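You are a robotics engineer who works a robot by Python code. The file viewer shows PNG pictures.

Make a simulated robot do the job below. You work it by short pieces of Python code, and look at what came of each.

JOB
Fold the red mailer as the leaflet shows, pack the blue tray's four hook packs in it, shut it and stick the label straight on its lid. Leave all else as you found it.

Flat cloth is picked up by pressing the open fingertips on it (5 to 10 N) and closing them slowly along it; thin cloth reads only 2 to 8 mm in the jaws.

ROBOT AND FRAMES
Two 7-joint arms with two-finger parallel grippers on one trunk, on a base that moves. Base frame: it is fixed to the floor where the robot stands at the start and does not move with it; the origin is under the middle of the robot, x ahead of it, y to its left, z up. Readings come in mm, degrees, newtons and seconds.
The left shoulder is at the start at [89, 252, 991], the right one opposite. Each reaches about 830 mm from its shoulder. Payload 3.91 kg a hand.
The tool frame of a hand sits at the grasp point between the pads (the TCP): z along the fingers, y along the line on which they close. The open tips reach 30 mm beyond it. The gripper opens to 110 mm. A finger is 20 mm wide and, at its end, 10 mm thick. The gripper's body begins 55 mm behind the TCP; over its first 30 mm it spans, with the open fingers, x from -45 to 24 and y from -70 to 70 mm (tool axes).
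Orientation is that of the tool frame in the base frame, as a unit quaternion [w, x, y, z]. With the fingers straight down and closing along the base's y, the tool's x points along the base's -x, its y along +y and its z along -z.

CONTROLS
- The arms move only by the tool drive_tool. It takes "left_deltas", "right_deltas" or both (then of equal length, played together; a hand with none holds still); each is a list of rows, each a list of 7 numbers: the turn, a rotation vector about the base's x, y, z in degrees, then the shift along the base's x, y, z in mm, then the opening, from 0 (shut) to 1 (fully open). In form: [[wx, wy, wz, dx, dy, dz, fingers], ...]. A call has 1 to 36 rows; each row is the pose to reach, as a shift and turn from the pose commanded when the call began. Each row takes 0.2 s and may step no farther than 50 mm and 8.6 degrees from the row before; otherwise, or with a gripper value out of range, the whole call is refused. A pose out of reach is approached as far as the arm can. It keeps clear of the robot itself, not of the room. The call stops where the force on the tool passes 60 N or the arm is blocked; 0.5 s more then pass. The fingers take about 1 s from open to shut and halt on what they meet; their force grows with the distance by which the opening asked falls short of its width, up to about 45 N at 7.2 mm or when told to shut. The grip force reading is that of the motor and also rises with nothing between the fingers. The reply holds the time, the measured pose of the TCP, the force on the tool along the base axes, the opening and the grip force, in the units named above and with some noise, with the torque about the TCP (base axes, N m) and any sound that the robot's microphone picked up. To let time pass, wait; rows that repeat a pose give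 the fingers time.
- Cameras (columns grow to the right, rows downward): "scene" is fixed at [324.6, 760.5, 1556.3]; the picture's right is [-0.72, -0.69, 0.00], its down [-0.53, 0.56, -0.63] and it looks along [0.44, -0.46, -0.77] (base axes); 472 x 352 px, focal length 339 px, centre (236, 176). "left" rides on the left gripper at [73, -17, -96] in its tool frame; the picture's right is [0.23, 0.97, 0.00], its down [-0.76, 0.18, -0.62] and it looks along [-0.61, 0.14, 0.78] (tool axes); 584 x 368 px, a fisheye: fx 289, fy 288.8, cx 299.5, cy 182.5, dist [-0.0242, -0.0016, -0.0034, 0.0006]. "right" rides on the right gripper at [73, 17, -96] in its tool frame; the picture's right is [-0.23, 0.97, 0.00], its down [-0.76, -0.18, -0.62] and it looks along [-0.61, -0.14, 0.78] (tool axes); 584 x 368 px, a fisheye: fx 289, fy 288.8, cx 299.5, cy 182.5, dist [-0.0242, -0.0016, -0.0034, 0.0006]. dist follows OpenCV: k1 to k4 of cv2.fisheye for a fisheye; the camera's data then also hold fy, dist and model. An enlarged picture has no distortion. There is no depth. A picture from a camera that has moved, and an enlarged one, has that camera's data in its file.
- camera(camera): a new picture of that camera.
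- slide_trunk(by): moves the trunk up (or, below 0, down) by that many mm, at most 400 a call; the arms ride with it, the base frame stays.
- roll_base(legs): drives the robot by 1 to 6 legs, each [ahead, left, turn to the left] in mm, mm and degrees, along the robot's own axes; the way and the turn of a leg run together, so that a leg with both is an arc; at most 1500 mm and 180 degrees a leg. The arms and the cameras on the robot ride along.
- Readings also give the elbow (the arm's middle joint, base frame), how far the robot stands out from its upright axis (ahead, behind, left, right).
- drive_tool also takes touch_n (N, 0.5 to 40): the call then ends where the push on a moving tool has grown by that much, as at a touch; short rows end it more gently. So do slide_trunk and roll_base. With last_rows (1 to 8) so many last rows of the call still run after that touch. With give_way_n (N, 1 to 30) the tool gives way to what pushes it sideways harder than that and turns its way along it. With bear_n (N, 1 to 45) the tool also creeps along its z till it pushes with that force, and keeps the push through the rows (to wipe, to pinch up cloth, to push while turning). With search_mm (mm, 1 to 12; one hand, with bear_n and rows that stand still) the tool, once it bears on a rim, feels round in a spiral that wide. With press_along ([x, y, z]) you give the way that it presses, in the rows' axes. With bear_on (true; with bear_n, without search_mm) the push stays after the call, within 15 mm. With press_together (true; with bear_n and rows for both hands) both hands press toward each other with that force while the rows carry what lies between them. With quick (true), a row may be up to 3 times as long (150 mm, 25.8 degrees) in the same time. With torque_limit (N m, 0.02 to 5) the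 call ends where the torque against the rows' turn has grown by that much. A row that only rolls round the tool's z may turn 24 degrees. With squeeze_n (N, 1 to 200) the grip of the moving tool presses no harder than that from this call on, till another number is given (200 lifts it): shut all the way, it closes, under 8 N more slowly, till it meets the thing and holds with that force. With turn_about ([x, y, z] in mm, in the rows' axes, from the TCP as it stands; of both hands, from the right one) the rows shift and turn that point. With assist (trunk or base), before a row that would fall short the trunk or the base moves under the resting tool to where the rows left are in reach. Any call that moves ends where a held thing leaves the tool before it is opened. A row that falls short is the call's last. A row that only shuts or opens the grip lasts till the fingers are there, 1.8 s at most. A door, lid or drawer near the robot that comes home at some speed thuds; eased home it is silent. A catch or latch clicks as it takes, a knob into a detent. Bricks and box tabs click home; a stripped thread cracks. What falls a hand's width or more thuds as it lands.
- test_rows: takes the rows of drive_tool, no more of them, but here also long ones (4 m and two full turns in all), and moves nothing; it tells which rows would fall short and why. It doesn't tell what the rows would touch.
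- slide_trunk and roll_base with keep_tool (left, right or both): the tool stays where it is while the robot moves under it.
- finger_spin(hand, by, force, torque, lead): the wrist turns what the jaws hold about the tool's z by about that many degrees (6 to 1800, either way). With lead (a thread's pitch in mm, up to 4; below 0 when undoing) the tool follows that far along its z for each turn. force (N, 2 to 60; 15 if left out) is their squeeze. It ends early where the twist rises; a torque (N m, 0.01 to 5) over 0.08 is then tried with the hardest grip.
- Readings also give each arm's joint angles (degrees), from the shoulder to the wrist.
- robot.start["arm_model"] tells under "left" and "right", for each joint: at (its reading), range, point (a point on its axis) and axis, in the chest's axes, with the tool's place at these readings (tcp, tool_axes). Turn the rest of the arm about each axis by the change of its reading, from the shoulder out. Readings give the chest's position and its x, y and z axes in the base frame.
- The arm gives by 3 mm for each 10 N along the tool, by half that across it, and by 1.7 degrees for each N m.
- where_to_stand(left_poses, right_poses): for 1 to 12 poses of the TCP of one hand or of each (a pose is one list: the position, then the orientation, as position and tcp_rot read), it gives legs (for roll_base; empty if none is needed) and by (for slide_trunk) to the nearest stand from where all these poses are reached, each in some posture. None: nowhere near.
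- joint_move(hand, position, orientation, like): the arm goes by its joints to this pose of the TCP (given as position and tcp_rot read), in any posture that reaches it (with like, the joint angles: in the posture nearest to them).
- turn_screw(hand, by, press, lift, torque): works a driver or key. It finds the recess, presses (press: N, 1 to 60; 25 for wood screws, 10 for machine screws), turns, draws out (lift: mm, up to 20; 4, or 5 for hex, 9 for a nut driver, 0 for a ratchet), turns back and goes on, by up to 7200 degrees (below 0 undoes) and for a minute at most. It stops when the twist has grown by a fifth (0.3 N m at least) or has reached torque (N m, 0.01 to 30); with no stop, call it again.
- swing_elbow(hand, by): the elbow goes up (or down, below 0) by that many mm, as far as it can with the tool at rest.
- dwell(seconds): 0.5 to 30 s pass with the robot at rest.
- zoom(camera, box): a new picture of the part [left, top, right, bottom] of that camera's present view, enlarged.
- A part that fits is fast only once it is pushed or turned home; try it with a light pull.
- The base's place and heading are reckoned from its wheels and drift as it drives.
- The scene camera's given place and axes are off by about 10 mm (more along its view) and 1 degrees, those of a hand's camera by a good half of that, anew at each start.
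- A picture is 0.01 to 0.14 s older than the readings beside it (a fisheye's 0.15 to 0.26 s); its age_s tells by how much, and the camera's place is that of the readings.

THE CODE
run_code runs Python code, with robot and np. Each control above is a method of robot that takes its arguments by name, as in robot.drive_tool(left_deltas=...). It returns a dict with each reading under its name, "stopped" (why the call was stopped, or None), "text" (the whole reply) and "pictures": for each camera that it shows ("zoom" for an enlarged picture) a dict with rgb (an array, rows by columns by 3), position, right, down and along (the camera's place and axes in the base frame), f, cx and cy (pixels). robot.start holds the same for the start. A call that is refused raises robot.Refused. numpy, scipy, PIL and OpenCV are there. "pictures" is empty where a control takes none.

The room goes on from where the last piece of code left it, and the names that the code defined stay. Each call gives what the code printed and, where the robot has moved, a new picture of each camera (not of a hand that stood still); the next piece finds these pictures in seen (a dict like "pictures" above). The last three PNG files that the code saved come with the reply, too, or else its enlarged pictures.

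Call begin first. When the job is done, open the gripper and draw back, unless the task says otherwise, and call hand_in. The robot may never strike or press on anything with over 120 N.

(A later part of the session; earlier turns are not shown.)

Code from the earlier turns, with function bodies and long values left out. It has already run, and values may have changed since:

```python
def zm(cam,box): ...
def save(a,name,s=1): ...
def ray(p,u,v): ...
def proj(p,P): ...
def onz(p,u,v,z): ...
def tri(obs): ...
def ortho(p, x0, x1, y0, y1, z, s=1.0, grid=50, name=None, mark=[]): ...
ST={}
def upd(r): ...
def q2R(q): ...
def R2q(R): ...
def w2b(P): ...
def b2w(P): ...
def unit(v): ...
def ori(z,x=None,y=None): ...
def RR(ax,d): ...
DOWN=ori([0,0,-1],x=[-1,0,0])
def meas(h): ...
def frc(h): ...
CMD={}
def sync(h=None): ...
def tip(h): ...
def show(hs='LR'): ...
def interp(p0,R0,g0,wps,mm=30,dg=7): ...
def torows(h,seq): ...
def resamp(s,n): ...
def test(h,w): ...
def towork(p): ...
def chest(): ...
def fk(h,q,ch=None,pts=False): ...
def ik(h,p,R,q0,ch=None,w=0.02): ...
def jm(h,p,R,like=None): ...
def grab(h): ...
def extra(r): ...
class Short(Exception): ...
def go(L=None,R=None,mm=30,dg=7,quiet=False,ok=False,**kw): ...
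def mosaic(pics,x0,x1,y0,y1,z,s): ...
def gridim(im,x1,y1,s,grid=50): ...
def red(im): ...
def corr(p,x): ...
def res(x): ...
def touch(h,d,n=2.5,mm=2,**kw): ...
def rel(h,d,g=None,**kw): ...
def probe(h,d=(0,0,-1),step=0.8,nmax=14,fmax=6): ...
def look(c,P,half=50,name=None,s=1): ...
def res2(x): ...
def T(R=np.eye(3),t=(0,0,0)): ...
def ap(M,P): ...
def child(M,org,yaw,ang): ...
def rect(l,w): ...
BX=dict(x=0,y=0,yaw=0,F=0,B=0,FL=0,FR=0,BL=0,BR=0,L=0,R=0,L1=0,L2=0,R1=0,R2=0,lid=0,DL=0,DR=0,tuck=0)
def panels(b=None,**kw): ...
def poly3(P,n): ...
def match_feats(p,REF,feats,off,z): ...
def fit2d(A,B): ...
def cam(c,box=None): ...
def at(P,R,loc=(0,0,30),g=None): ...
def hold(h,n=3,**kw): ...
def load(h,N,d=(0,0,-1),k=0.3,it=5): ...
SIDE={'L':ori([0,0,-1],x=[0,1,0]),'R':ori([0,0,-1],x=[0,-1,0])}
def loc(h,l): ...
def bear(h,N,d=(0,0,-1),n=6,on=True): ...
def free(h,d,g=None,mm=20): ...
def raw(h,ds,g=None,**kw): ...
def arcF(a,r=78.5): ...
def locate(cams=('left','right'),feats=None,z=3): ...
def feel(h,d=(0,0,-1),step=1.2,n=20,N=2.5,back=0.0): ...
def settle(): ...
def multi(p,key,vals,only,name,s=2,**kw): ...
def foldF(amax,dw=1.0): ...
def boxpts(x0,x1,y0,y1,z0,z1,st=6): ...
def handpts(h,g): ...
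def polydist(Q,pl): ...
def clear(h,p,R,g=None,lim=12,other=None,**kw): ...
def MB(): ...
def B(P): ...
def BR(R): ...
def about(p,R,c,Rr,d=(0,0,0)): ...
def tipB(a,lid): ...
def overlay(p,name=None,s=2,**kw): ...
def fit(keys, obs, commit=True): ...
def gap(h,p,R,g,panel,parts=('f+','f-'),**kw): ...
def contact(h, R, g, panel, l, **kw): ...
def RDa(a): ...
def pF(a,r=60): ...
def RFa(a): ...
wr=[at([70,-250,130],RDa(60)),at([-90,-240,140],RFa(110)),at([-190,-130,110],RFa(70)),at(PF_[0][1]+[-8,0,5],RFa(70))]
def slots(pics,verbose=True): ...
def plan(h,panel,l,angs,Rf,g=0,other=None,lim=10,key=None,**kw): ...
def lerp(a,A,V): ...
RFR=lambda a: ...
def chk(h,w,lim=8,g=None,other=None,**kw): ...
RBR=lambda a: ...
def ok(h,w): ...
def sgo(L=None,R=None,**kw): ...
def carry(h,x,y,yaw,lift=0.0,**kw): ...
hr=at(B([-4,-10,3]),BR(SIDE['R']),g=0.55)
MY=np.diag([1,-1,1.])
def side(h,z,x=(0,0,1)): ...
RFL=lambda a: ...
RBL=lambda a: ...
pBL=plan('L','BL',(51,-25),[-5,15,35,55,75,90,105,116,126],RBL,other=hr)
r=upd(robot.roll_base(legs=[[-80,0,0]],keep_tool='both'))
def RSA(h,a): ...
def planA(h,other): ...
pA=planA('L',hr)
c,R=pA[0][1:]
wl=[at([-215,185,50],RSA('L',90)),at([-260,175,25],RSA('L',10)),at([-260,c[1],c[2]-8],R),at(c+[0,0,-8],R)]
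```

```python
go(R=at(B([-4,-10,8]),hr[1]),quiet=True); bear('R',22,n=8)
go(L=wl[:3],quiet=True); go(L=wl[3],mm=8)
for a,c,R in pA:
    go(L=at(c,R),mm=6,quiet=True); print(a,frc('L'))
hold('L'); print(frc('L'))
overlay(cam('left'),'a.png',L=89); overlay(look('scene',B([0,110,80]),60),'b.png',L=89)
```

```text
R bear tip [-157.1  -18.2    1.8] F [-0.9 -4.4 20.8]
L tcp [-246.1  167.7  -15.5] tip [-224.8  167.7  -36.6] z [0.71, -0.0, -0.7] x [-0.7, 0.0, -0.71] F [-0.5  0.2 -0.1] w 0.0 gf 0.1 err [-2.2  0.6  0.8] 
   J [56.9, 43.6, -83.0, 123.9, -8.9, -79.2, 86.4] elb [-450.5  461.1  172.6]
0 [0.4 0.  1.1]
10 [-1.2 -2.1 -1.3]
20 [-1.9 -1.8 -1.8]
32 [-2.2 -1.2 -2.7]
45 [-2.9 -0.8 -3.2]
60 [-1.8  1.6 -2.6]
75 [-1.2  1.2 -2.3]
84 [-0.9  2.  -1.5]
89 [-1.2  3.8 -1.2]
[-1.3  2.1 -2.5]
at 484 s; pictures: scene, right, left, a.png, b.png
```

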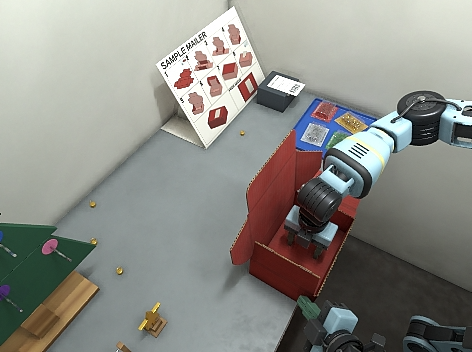

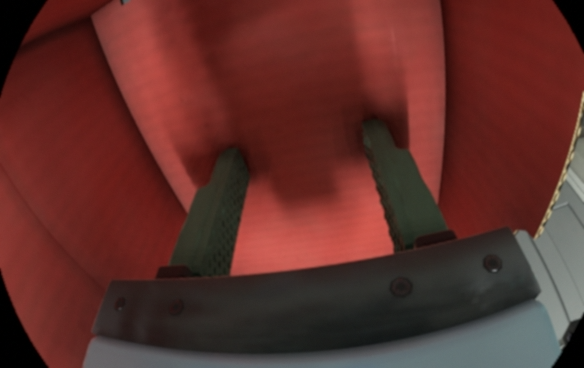

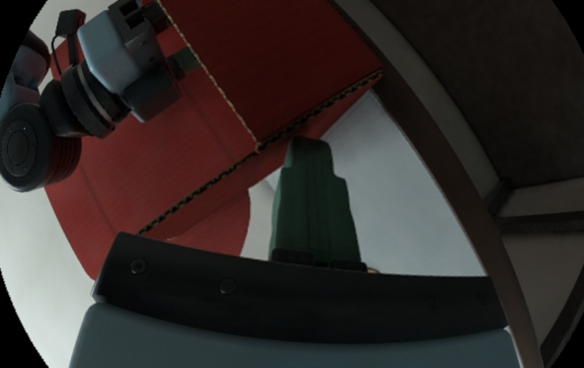

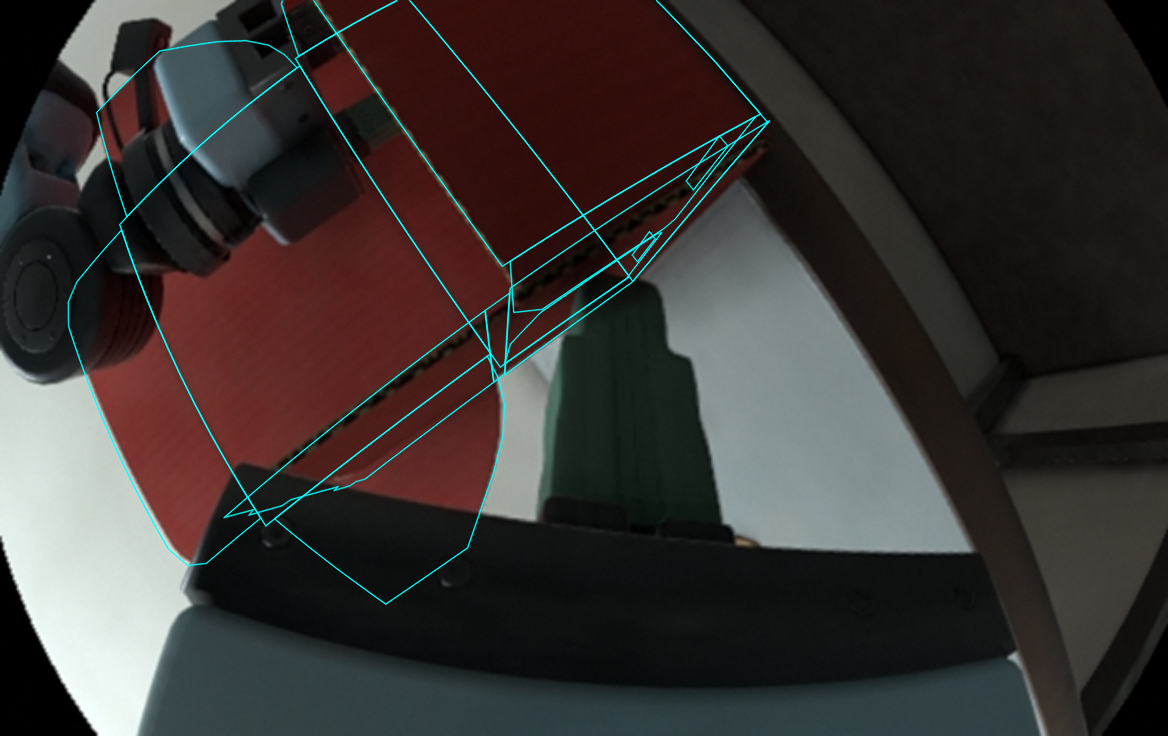

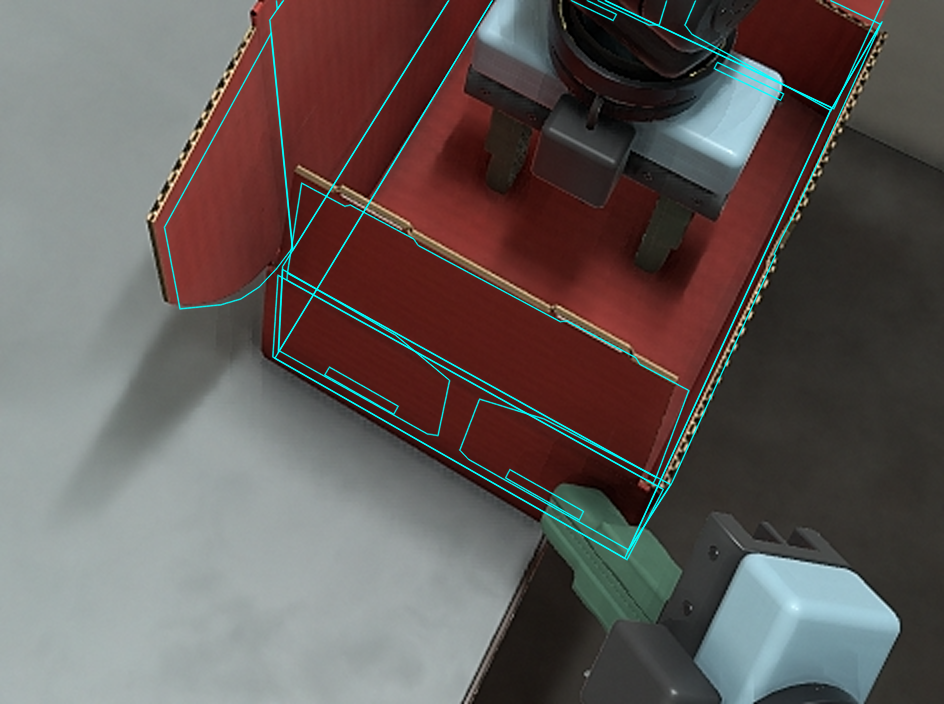

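```python
go(L=[at(c,R) for a,c,R in pA[-2:3:-1]],mm=8,quiet=True)
sgo(L=[at([-255,190,30],RSA('L',45)),at([-260,200,130],RSA('L',45))],quiet=True)
free('R',[0,0,60]); sgo(R=[at([-170,-20,130],hr[1]),at([-220,-170,150],DOWN,g=1)],quiet=True); sgo(L=at([-220,150,150],DOWN,g=1),quiet=True)
settle(); BX.update(L=52); slots(['left','right'])
overlay(cam('left'),'a.png'); overlay(cam('right'),'b.png'); overlay(look('scene',B([0,0,80]),100),'c.png')
```

```text
L left hand would fall short: row 2 (row 2: joint 4 at its end (1 is at the shoulder); short by 72.0 mm and 0.0 degrees; the last pose is in reach with the trunk moved by 50.0 mm; with assist the robot looks for a place from which the rows are in reach)
Traceback (most recent call last):
  File "code83", line 2, in <module>
    sgo(L=[at([-255,190,30],RSA('L',45)),at([-260,200,130],RSA('L',45))],quiet=True)
    ~~~^^^^^^^^^^^^^^^^^^^^^^^^^^^^^^^^^^^^^^^^^^^^^^^^^^^^^^^^^^^^^^^^^^^^^^^^^^^^^
  File "code73", line 9, in sgo
    if w is not None and not ok(h,w): raise Short('test')
                                      ^^^^^^^^^^^^^^^^^^^
Short: test
at 486 s; pictures: scene, left
```

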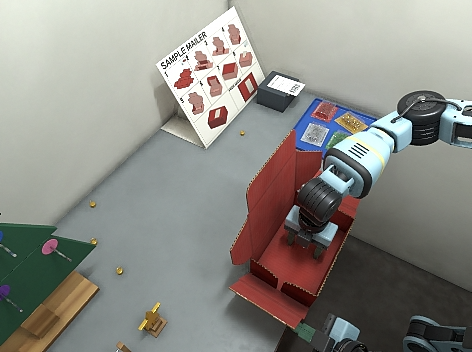

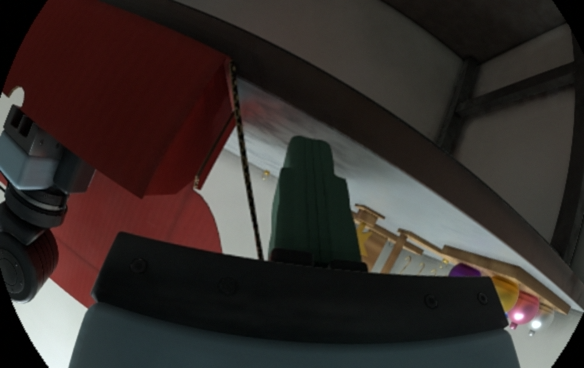

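```python
BX.update(L=50)
w=[at([-262,185,20],RSA('L',45)),at([-275,190,60],RR('y',-20)@DOWN),at([-262,190,150],DOWN)]
chk('L',w); sgo(L=w,quiet=True)
free('R',[0,0,60]); sgo(R=[at([-170,-20,130],hr[1]),at([-220,-170,150],DOWN,g=1)],quiet=True); sgo(L=at([-220,130,150],DOWN,g=1),quiet=True)
settle(); slots(['left','right'])
overlay(cam('left'),'a.png'); overlay(cam('right'),'b.png'); overlay(look('scene',B([0,0,80]),100),'c.png')
```

```text
left [ 41.8 112.5] [ 3.4 -0.3]
left [  41.8 -112.5] [-0.7 -0.7]
box [-153.6   -7.8] -1.14 [0.2 0.2]
at 495 s; pictures: scene, right, left, a.png, b.png, c.png
```

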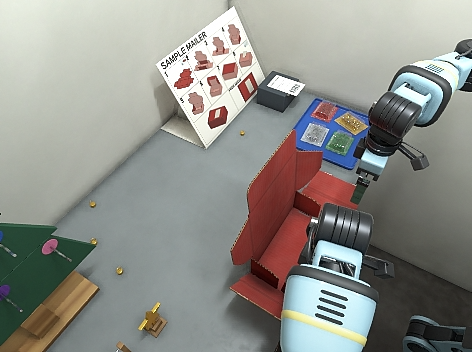

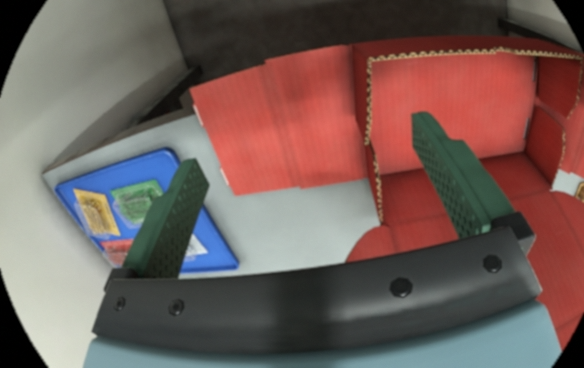

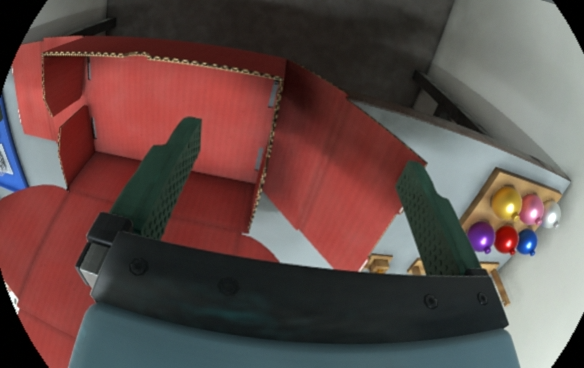

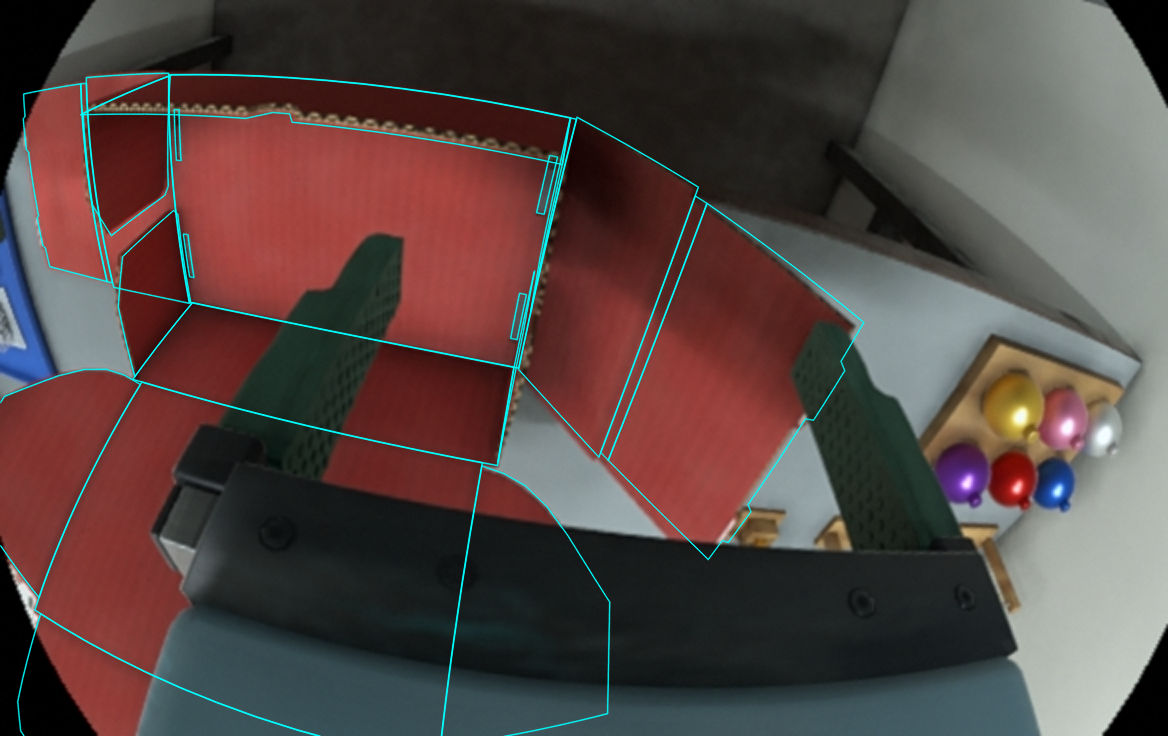

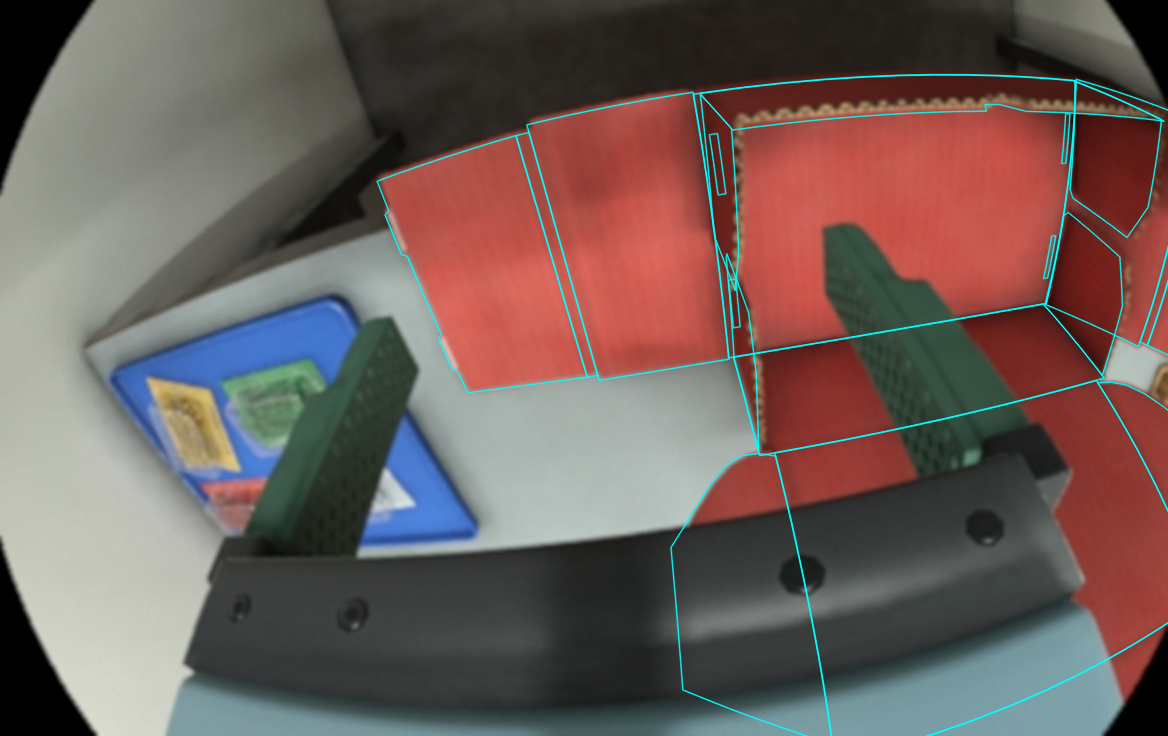

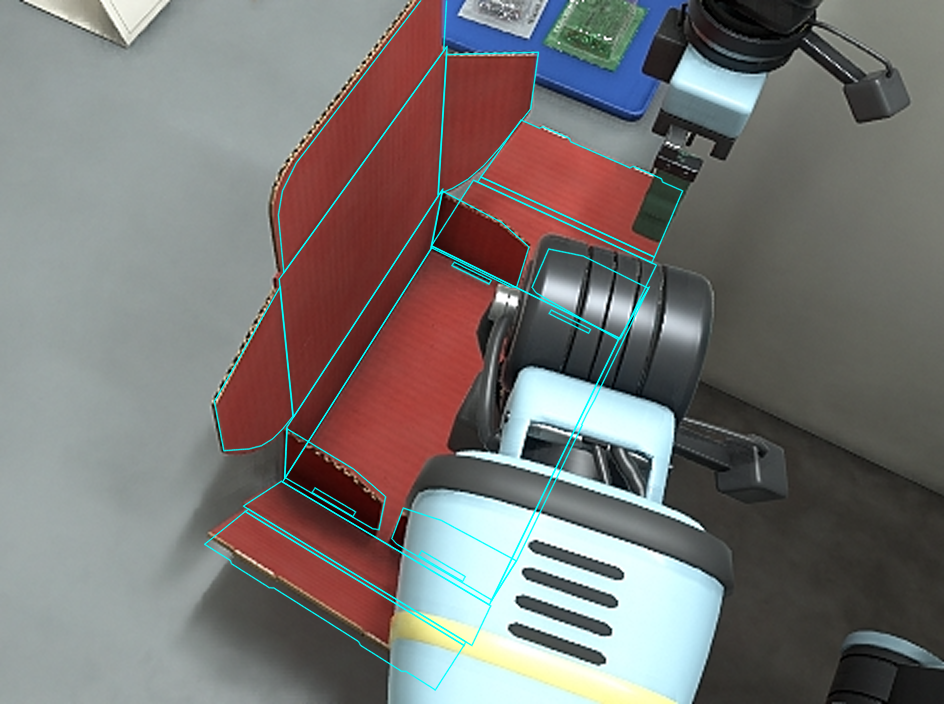

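```python
BX.update(L=52,FL=86,BL=86,F=87,B=89,lid=-5.5,DR=40)
hl=at(B([-4,10,3]),BR(SIDE['L']),g=0.55)
print([s for s in clear('L',*hl) if 'floor' not in s and 'table' not in s])
def onpanel(n,l,Rl,**kw):
    M=panels(**kw)[n][0]; return ap(M,l),M[:3,:3]@Rl
RlD=RR('z',-25)@ori([0,-1,0],x=[1,0,0])
def gD(a,up=0): 
    p,R=onpanel('DR',[40,92,0],RlD,DR=a); return at(p-R[:,2]*up,R)[:2]
for a in(40,0,-40): print(a,gD(a)[0],gD(a)[1][:,2],clear('R',*gD(a),g=0.03,DR=a,other=hl))
w=[at([-180,-200,230],DOWN,g=0.35),gD(40,60)+(0.35,),gD(40)+(0.35,)]; chk('R',w,other=hl); print(ok('R',w+[gD(0),gD(-40)]))
```

```text
['body/F 11']
40 [ -95.9 -157.3  202.7] [ 0.2  0.3 -0.9] ['f+/DR 0', 'f-/DR 0']
0 [ -62.5 -170.3  198.9] [-0.1  0.4 -0.9] ['f+/DR 0', 'f-/DR 0']
-40 [ -28.6 -158.6  195.1] [-0.4  0.3 -0.9] ['f+/DR 0', 'f-/DR 0']
True
at 495 s; pictures: scene
```

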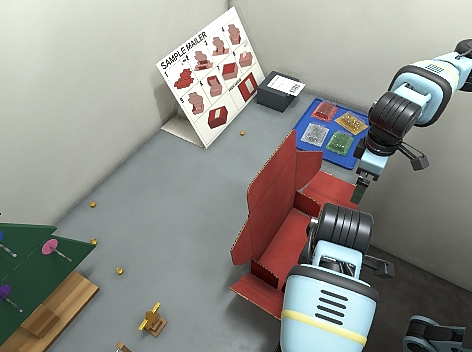

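```python
sgo(L=[at(B([-20,30,120]),hl[1],g=0.55),at(B([-4,10,100]),hl[1]),at(B([-4,10,8]),hl[1])],quiet=True); bear('L',20,n=8)
sgo(R=w); settle(); overlay(cam('right'),'a.png')
```

```text
L bear tip [-159.7    1.6    2. ] F [-2.8  3.2 20.3]
R tcp [ -98.5 -154.3  201.8] tip [ -93.3 -144.9  173.8] z [0.17, 0.31, -0.93] x [-0.64, -0.69, -0.35] F [-0.1 -0.6 -0.7] w 46.0 gf 0.0 err [-2.7  3.  -0.9] 
   J [104.0, 42.5, -76.1, 99.4, 84.6, -76.5, 7.6] elb [-327.5 -452.7  342.8]
at 506 s; pictures: scene, right, left, a.png
```

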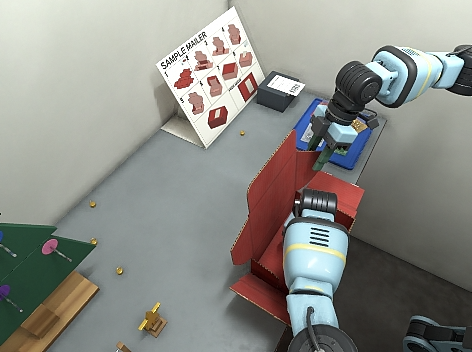

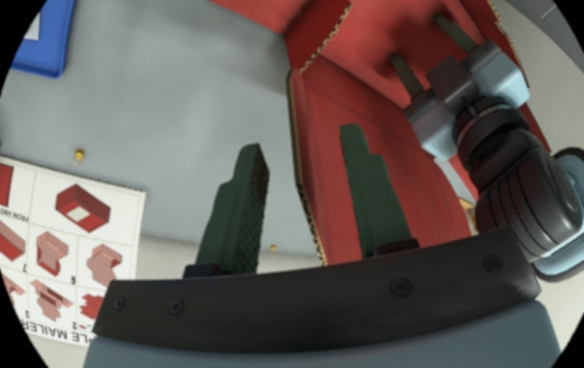

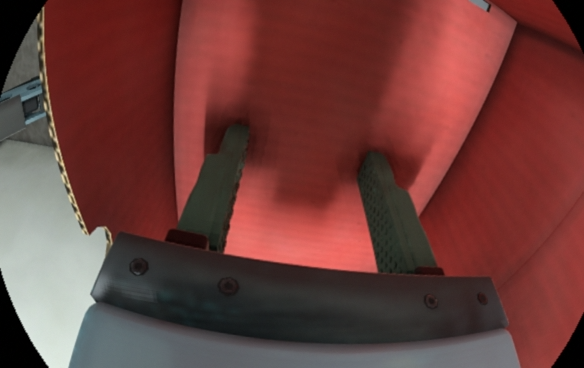

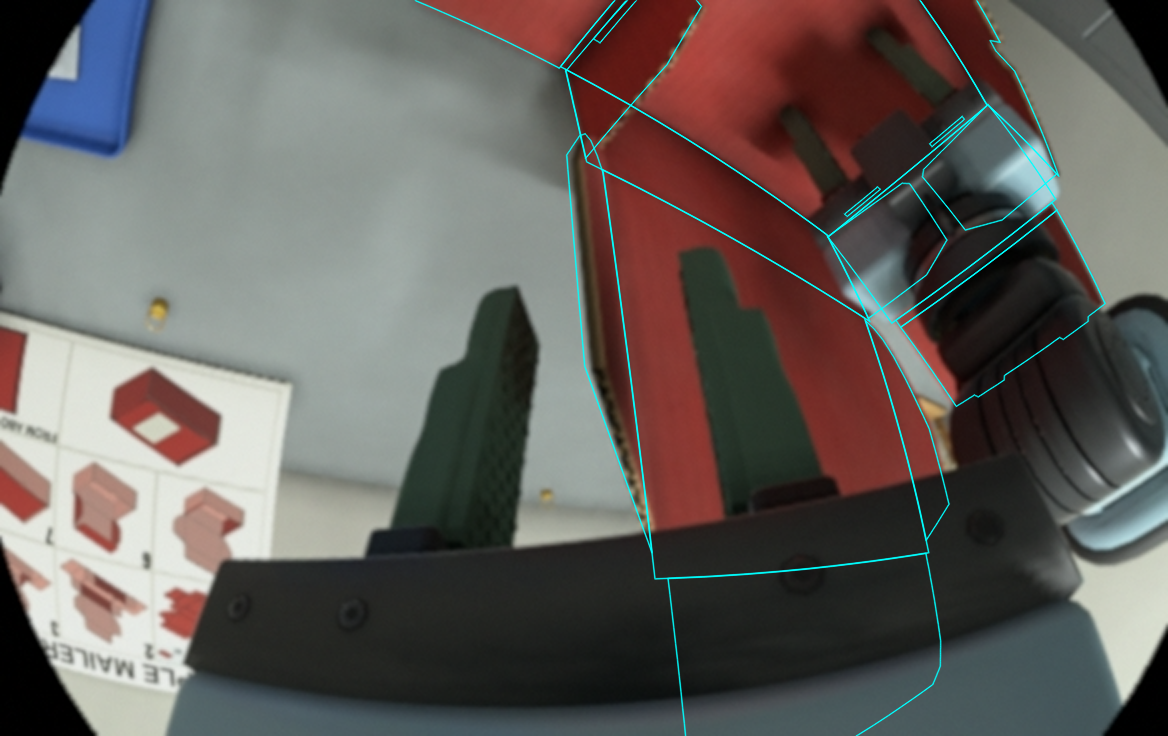

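```python
def fine(h,n=1):
    t=CMD[h]
    for i in range(n):
        sync(h); go(**{h:[t]*2},quiet=True)
fine('R')
go(R=[CMD['R']+(0,)]*2,squeeze_n=12,quiet=True)
for a in(25,10,-5,-17,-28):
    go(R=gD(a),dg=4,quiet=True); print(a,frc('R'),ST['right_wrist_torque'])
go(R=[gD(-15)],dg=4,quiet=True)
go(R=[gD(-8)+(0.5,)]*3,quiet=True); go(R=gD(-8,70),quiet=True); settle()
overlay(cam('right'),'a.png',DR=0); overlay(look('scene',B([50,-80,140]),70),'c.png',DR=0)
```

```text
25 [-0.7  2.4  0.1] [0.24, 0.08, -0.01]
10 [0.1 2.8 0.9] [0.15, 0.06, -0.04]
-5 [-0.3  2.5 -0.1] [0.18, 0.1, -0.07]
-17 [-0.6  3.  -0.8] [0.17, 0.02, -0.12]
-28 [0.1 1.  0.7] [0.15, 0.16, -0.13]
at 519 s; pictures: scene, right, a.png, c.png
```

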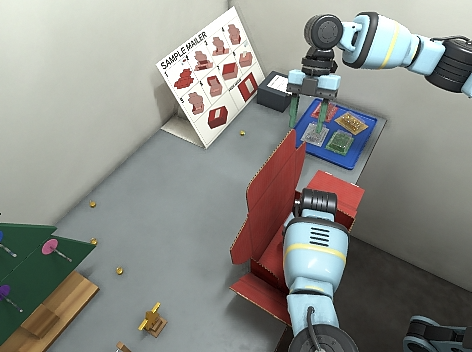

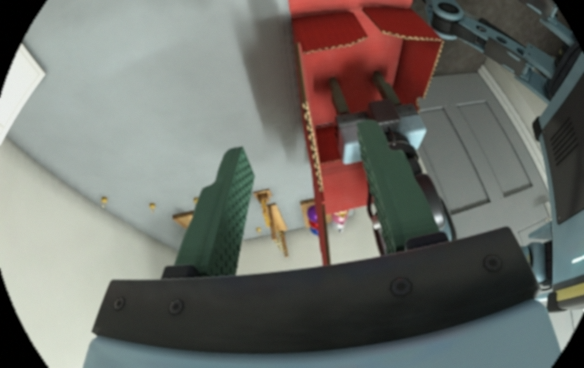

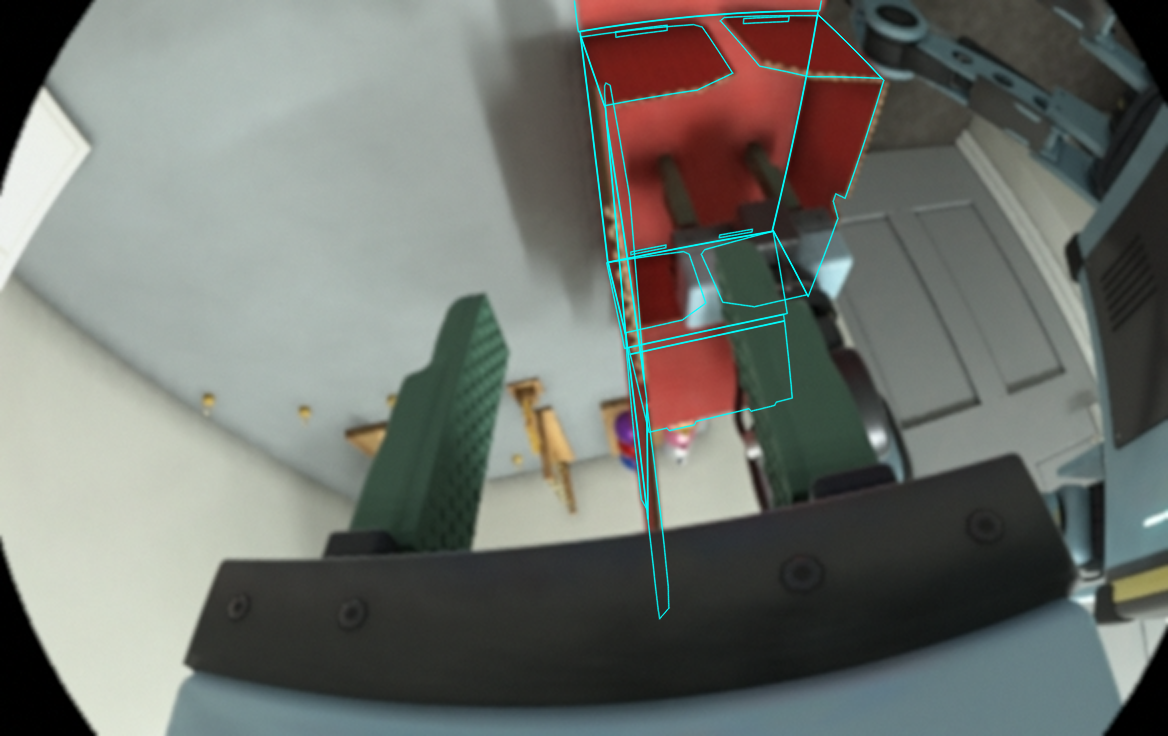

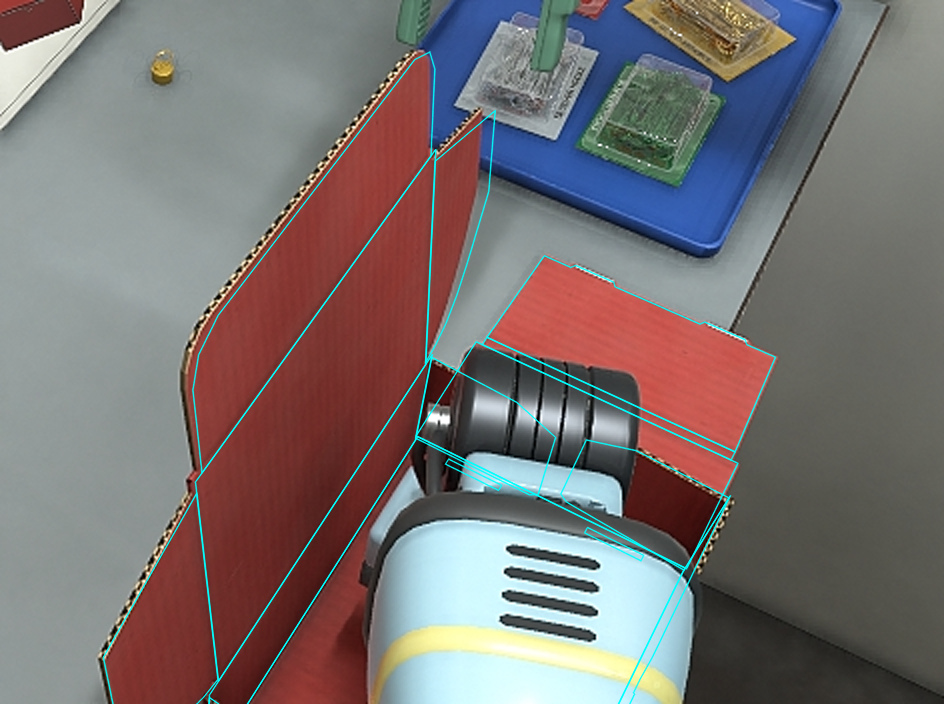

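```python
BX.update(DR=-6)
pA=planA('R',hl); c,R=pA[0][1:]
w0=[at([-110,-230,230],gD(-8)[1],g=0.3),at([-220,-220,110],DOWN,g=0)]
wr=[at([-265,-190,40],RR('y',-25)@DOWN),at([-262,-185,15],R),at([-262,c[1],c[2]-8],R),at(c+[0,0,-8],R)]
chk('R',w0+wr,other=hl); sgo(R=w0,quiet=True)
if ok('R',wr+[at(c,R) for a,c,R in pA]):
    go(R=wr[:3],quiet=True); fine('R'); go(R=wr[3],mm=8)
    for a,c,R in pA:
        go(R=at(c,R),mm=6,quiet=True); print(a,frc('R'))
    hold('R'); print(frc('R'))
    overlay(cam('right'),'a.png',R=89)
    go(R=[at(c,R) for a,c,R in pA[-2:3:-1]],mm=8,quiet=True)
    sgo(R=[at([-265,-200,20],RSA('R',45)),at([-278,-205,60],RR('y',-20)@DOWN),at([-265,-200,160],DOWN)],quiet=True)
    BX.update(R=52); settle(); overlay(cam('right'),'b.png')
```

```text
Traceback (most recent call last):
  File "code88", line 2, in <module>
    pA=planA('R',hl); c,R=pA[0][1:]
  File "code81", line 10, in planA
    R=RSA(h,a); ly=sg*np.interp(a,[0,20,45,90],[68,68,58,50]); c=contact(h,R,0,h,(56,ly),**{h:a}); out.append((a,c,R))
                                                                 ~~~~~~~^^^^^^^^^^^^^^^^^^^^^^^^^
TypeError: contact() got multiple values for argument 'R'
at 519 s; pictures: none, as the robot has not moved
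```

```python
def wrapkw(f,keep=()):
    def g(*a,**kw):
        mk={k:kw.pop(k) for k in list(kw) if k in BX}; old=dict(BX); BX.update(mk)
        try: return f(*a,**kw)
        finally: BX.update(old)
    return g
contact=wrapkw(contact); clear=wrapkw(clear); gap=wrapkw(gap)
pA=planA('R',hl); c,R=pA[0][1:]
w0=[at([-110,-230,230],gD(-8)[1],g=0.3),at([-220,-220,110],DOWN,g=0)]
wr=[at([-265,-190,40],RR('y',-25)@DOWN),at([-262,-185,15],R),at([-262,c[1],c[2]-8],R),at(c+[0,0,-8],R)]
chk('R',w0+wr,other=hl); sgo(R=w0,quiet=True)
if ok('R',wr+[at(c,R) for a,c,R in pA]):
    go(R=wr[:3],quiet=True); fine('R'); go(R=wr[3],mm=8)
    for a,c,R in pA:
        go(R=at(c,R),mm=6,quiet=True); print(a,frc('R'))
    hold('R'); print(frc('R'))
    overlay(cam('right'),'a.png',R=89)
    go(R=[at(c,R) for a,c,R in pA[-2:3:-1]],mm=8,quiet=True)
    sgo(R=[at([-265,-200,20],RSA('R',45)),at([-278,-205,60],RR('y',-20)@DOWN),at([-265,-200,160],DOWN)],quiet=True)
    BX.update(R=52); settle(); overlay(cam('right'),'b.png')
```

```text
0 [-225.1 -181.4  -29.5] []
10 [-225.2 -186.1  -20.8] []
20 [-225.2 -188.8   -9.4] []
32 [-220.5 -190.8    2.1] []
45 [-215.2 -186.3   19.5] ['f+/R1 3', 'f+/R2 7']
60 [-212.2 -168.8   40.8] ['f+/R1 -0', 'f+/R2 -0']
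75 [-209.2 -153.3   51.6] ['f+/R1 5', 'f+/R2 7']
84 [-207.4 -145.3   55.3] ['f+/FR 8']
89 [-206.5 -140.3   56.8] ['f+/FR 3']
   [-246.3 -181.   -16.3] ['f+/R 6', 'f-/R 6']
R tcp [-245.  -179.9  -15.5] tip [-223.7 -180.4  -36.7] z [0.71, -0.02, -0.71] x [-0.71, 0.02, -0.71] F [-0.1 -0.5 -0.8] w 0.2 gf 22.4 err [1.3 1.  0.8] 
   J [76.3, 46.0, -105.2, 125.1, -5.0, -80.3, 102.6] elb [-395.6 -469.8  226.7]
0 [-1.9 -0.6 -0.5]
10 [-1.7  0.8 -1.2]
20 [-1.8  1.2 -2. ]
32 [-2.1  1.9 -3.4]
45 [-3.8  0.8 -2.6]
60 [-0.6 -1.2 -3.1]
75 [-1.6 -1.8 -2. ]
84 [-0.9 -1.3 -0.9]
89 [ 0.4 -2.2 -1. ]
[-0.8 -2.7 -0.7]
at 543 s; pictures: scene, right, a.png, b.png
```

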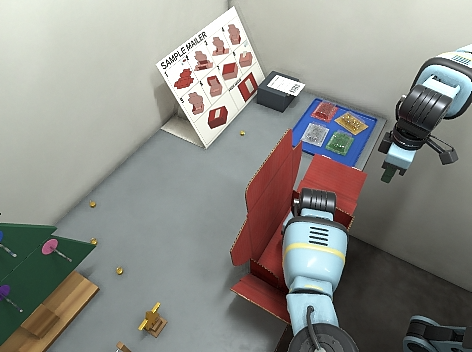

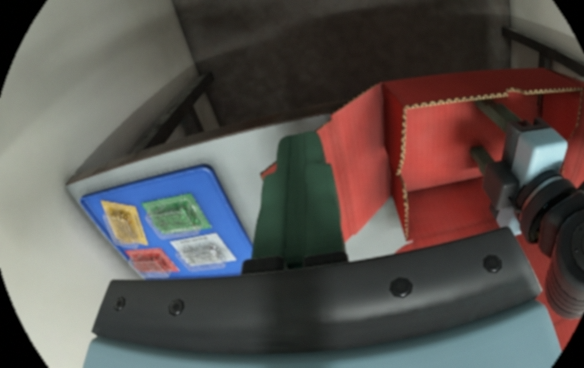

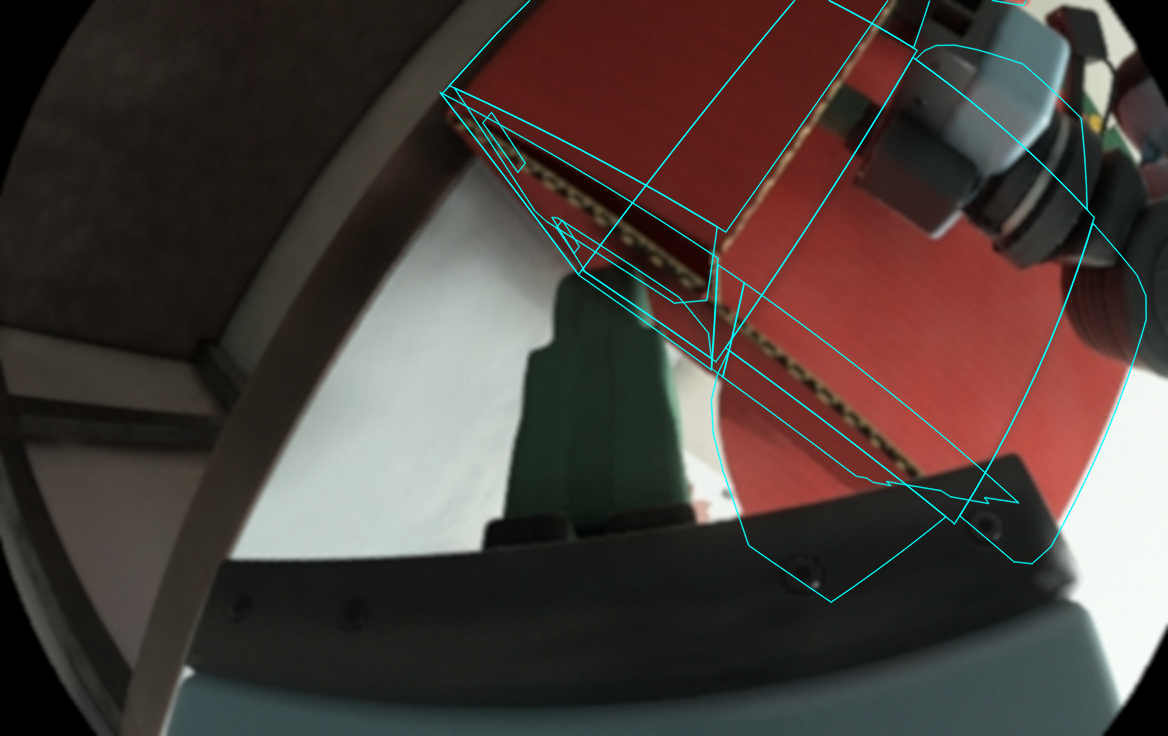

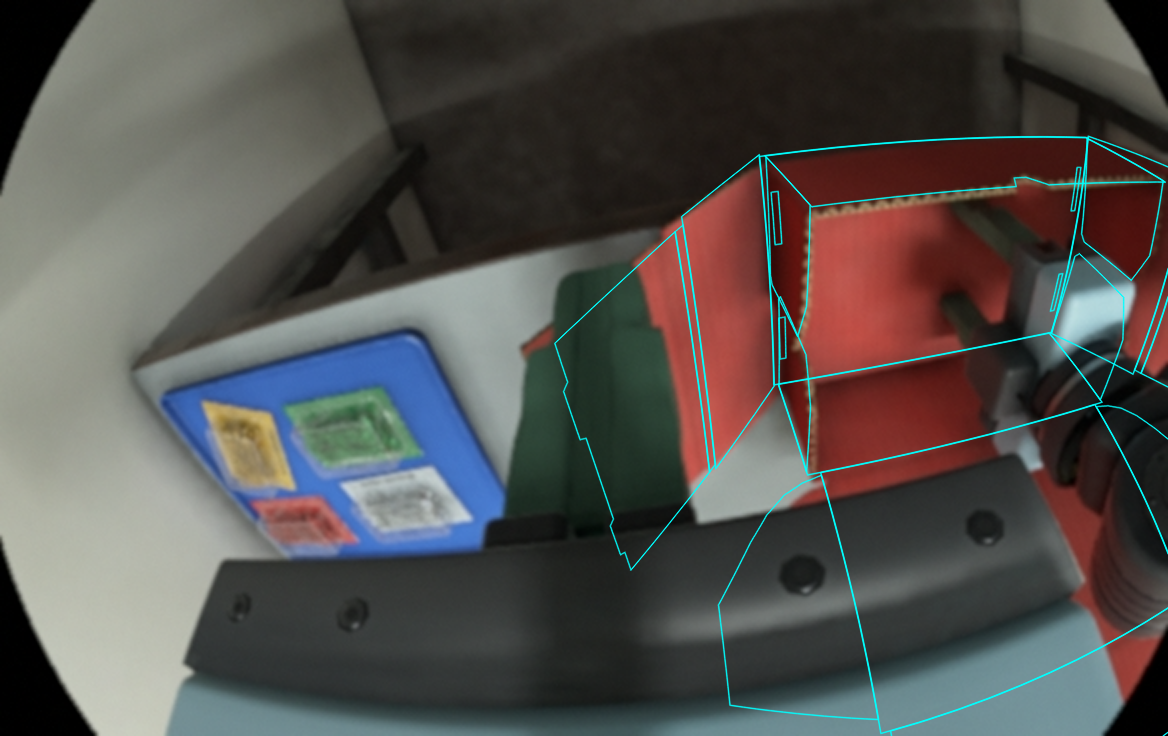

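```python
BX.update(R=46)
free('L',[0,0,60]); sgo(L=[at(B([-10,10,120]),hl[1]),at(B([-81,35,115]),hl[1],g=0.35)],quiet=True); settle(); slots(['left','right'])
RG=BR(SIDE['L']); gp=B([-80,35,60]); overlay(cam('left'),'a.png')
sgo(L=[(gp+[0,0,70],RG,0.35),(gp,RG,0.35)],quiet=True); fine('L'); go(L=[(gp,RG,0)]*2,squeeze_n=20)
carry('L',-112,-8,0)
go(L=[CMD['L']+(0.35,)]*2,quiet=True); rel('L',[0,0,75],quiet=True)
sgo(L=at([-170,60,150],DOWN,g=1),R=at([-170,-150,160],DOWN,g=1),quiet=True)
settle(); slots(['left','right'])
overlay(cam('left'),'a.png'); overlay(cam('right'),'b.png')
```

```text
left [ 41.8 112.5] [-1.9  3.1]
left [ -41.8 -112.5] [1.6 2.8]
box [-153.8   -4.8] -0.33 [0.4 0.4]
L tcp [-234.3   29.    60.2] tip [-234.2   29.2   30.2] z [0.0, 0.01, -1.0] x [0.01, 1.0, 0.01] F [-0.5 -0.5  0.9] w 2.9 gf 18.3 err [-0.7 -1.7  0.2] 
   J [92.9, 18.1, -88.9, 103.4, 67.6, -89.5, -5.6] elb [-288.9  332.4  263.9]
L tcp [-191.7   28.    59.5] tip [-191.6   28.2   29.5] z [0.0, 0.01, -1.0] x [0.0, 1.0, 0.01] F [-0.2 -0.5  0.2] w 2.9 gf 18.4 err [ 0.3  1.  -0.5] 
   J [94.0, 16.0, -87.4, 94.2, 68.9, -88.4, -12.2] elb [-285.8  320.4  275.1]
left [ 41.8 112.5] [-0.1 -2.6]
left [  41.8 -112.5] [-1.  -1.8]
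right [ 41.8 112.5] [ 1.  -1.8]
right [ -41.8 -112.5] [-0.9 -2.4]
box [-112.2  -10. ] -0.31 [0.6 0.5 0.8 0.6]
at 558 s; pictures: scene, right, left, a.png, b.png
```

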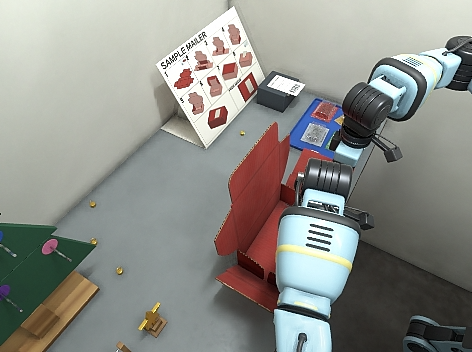

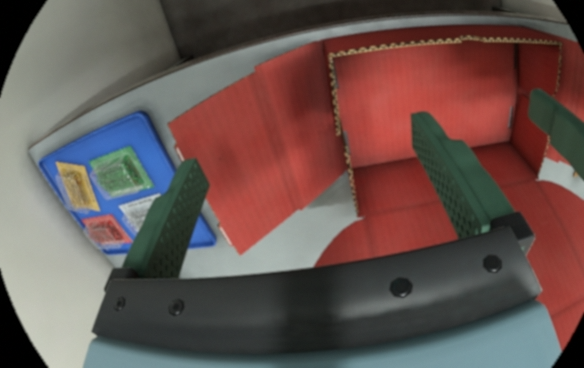

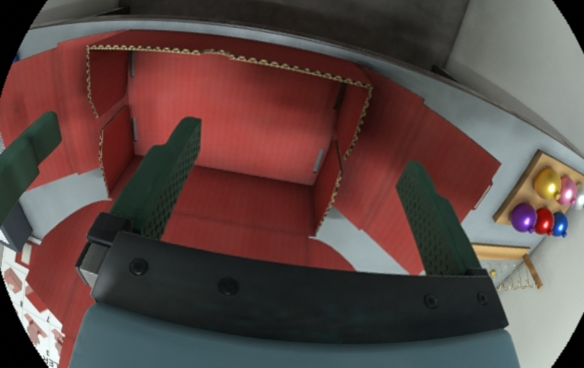

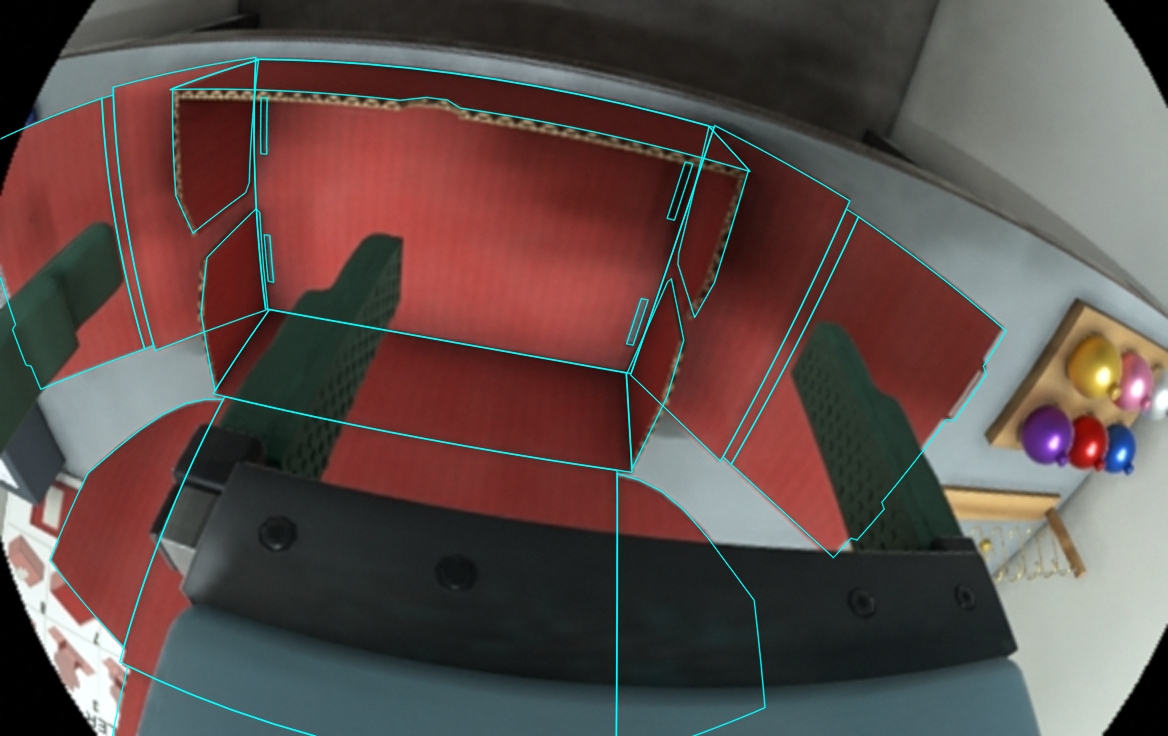

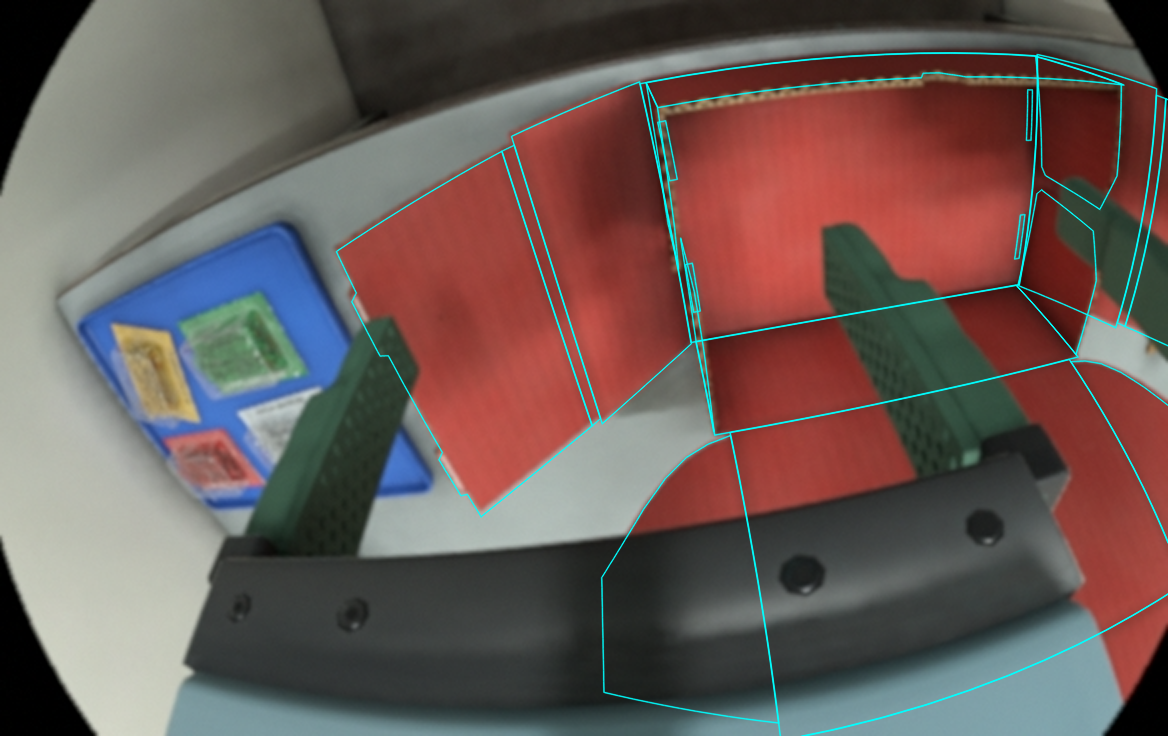

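```python
BX.update(F=88.5)
XG=-6
def sz2w(h,s,z):
    sg=1 if h=='L' else -1; return B([XG,sg*(119-s),z])
def Rpsi(h,psi): return BR(RR('x',-psi if h=='L' else psi)@DOWN)
def st(h,a,phi): return {h:a,h+'1':phi/2,h+'2':phi/2}
def fromIO(h,PI,PO):
    d=np.subtract(PI,PO); psi=np.degrees(np.arctan2(d[1],d[0])); w=np.hypot(*d); c=(np.add(PI,PO))/2
    return at(sz2w(h,*c),Rpsi(h,psi),g=w/110)
def PIof(h,a,phi,r):
    P=ap(panels(**st(h,a,phi))[h+'2'][0],[r,0,-1.5]); q=ap(np.linalg.inv(MB()),P); return np.array([119-abs(q[1]),q[2]])
def lead(h,a,phi,psi,w,r=55):
    # inner finger just touching the inner panel
    R=Rpsi(h,psi); part='f-' if h=='L' else 'f+'; k=st(h,a,phi); dirn=np.radians(180-a-phi); n=np.array([-np.sin(dirn),np.cos(dirn)])
    ch=np.array([np.cos(np.radians(psi)),np.sin(np.radians(psi))]); off=50
    for i in range(25):
        PI=PIof(h,a,phi,r)+n*off; q=fromIO(h,PI,PI-w*ch); d=gap(h,q[0],q[1],q[2],h+'2',(part,),**k)
        if d<0.3: break
        off-=0.7*d
    return q
def planB(h,other,a0):
    out=[]
    for a,phi,psi,w in((a0-6,0,66,30),(a0+10,12,66,30),(a0+26,22,62,35),(88,28,58,50),(89.5,35,56,90),(89.5,50,50,92),(89.5,63,45,86)):
        out.append(((a,phi),lead(h,a,phi,psi,w)))
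    for phi,r,zO in((76,55,50),(90,55,48),(105,55,46),(120,55,45),(135,56,None),(148,57,None),(160,58,None),(170,58,None)):
        PI=PIof(h,89.5,phi,r); out.append(((89.5,phi),fromIO(h,PI,(-2.0,PI[1] if zO is None else zO))))
    for (a,phi),q in out:
        print(a,phi,q[0],round(q[2]*110),clear(h,*q,other=other,lim=6,**st(h,a,phi)))
    return out
hl=at(B([-4,62,3]),BR(RR('x',-5)@SIDE['L']),g=0.7)
print([s for s in clear('L',*hl) if 'floor' not in s and 'table' not in s])
pB=planB('R',hl,46); q0=pB[0][1]
wr=[at([-150,-290,170],DOWN,g=0.3),(q0[0]+[0,-55,30],q0[1],q0[2]),q0]; chk('R',wr,other=hl); print(ok('R',wr+[q for _,q in pB]))
```

```text
['body/F 8']
40 0 [-119.7 -278.1   81.9] 30 ['f+/R2 0', 'body/tray 0']
56 12 [-119.5 -239.1  119.3] 30 ['f+/R2 0']
72 22 [-119.2 -191.1  137.4] 35 ['f+/R2 0']
88 28 [-119.  -147.4  132.6] 50 ['f+/R2 0']
89.5 35 [-119.  -148.   112.9] 90 ['f+/R2 0']
89.5 50 [-118.9 -138.8  107.9] 92 ['f+/R2 0']
89.5 63 [-118.9 -129.9  104.2] 86 ['f+/R2 0']
89.5 76 [-118.8 -121.8   98.2] 78 ['f+/R2 0', 'f-/FR -0', 'f-/BR 5', 'f-/R 0']
89.5 90 [-118.8 -117.    92.9] 73 ['f+/R2 -0', 'f-/FR -0', 'f-/BR 5', 'f-/R 0']
89.5 105 [-118.8 -113.2   86.8] 66 ['f+/R2 0', 'f-/FR -0', 'f-/BR 5', 'f-/R 0']
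89.5 120 [-118.8 -110.3   80.9] 57 ['f+/R2 0', 'f-/FR -0', 'f-/BR 5', 'f-/R 0']
89.5 135 [-118.8 -106.9   75.4] 48 ['f+/R2 -0', 'f-/FR -0', 'f-/BR 5', 'f-/R -0', 'f-/R1 0', 'f-/R2 6']
89.5 148 [-118.8 -111.3   65.6] 39 ['f+/R2 0', 'f-/FR -0', 'f-/BR 5', 'f-/R -0', 'f-/R1 0']
89.5 160 [-118.8 -116.3   58.4] 29 ['f+/R2 0', 'f-/FR -0', 'f-/BR 5', 'f-/R -0', 'f-/R1 1']
89.5 170 [-118.8 -121.1   54.9] 20 ['f+/R2 -0', 'f-/FR -0', 'f-/BR 5', 'f-/R -0', 'f-/R1 0']
   [-119.7 -289.1   87.9] ['body/tray 4']
   [-119.7 -278.1   81.9] ['body/tray 0']
True
at 558 s; pictures: scene
```

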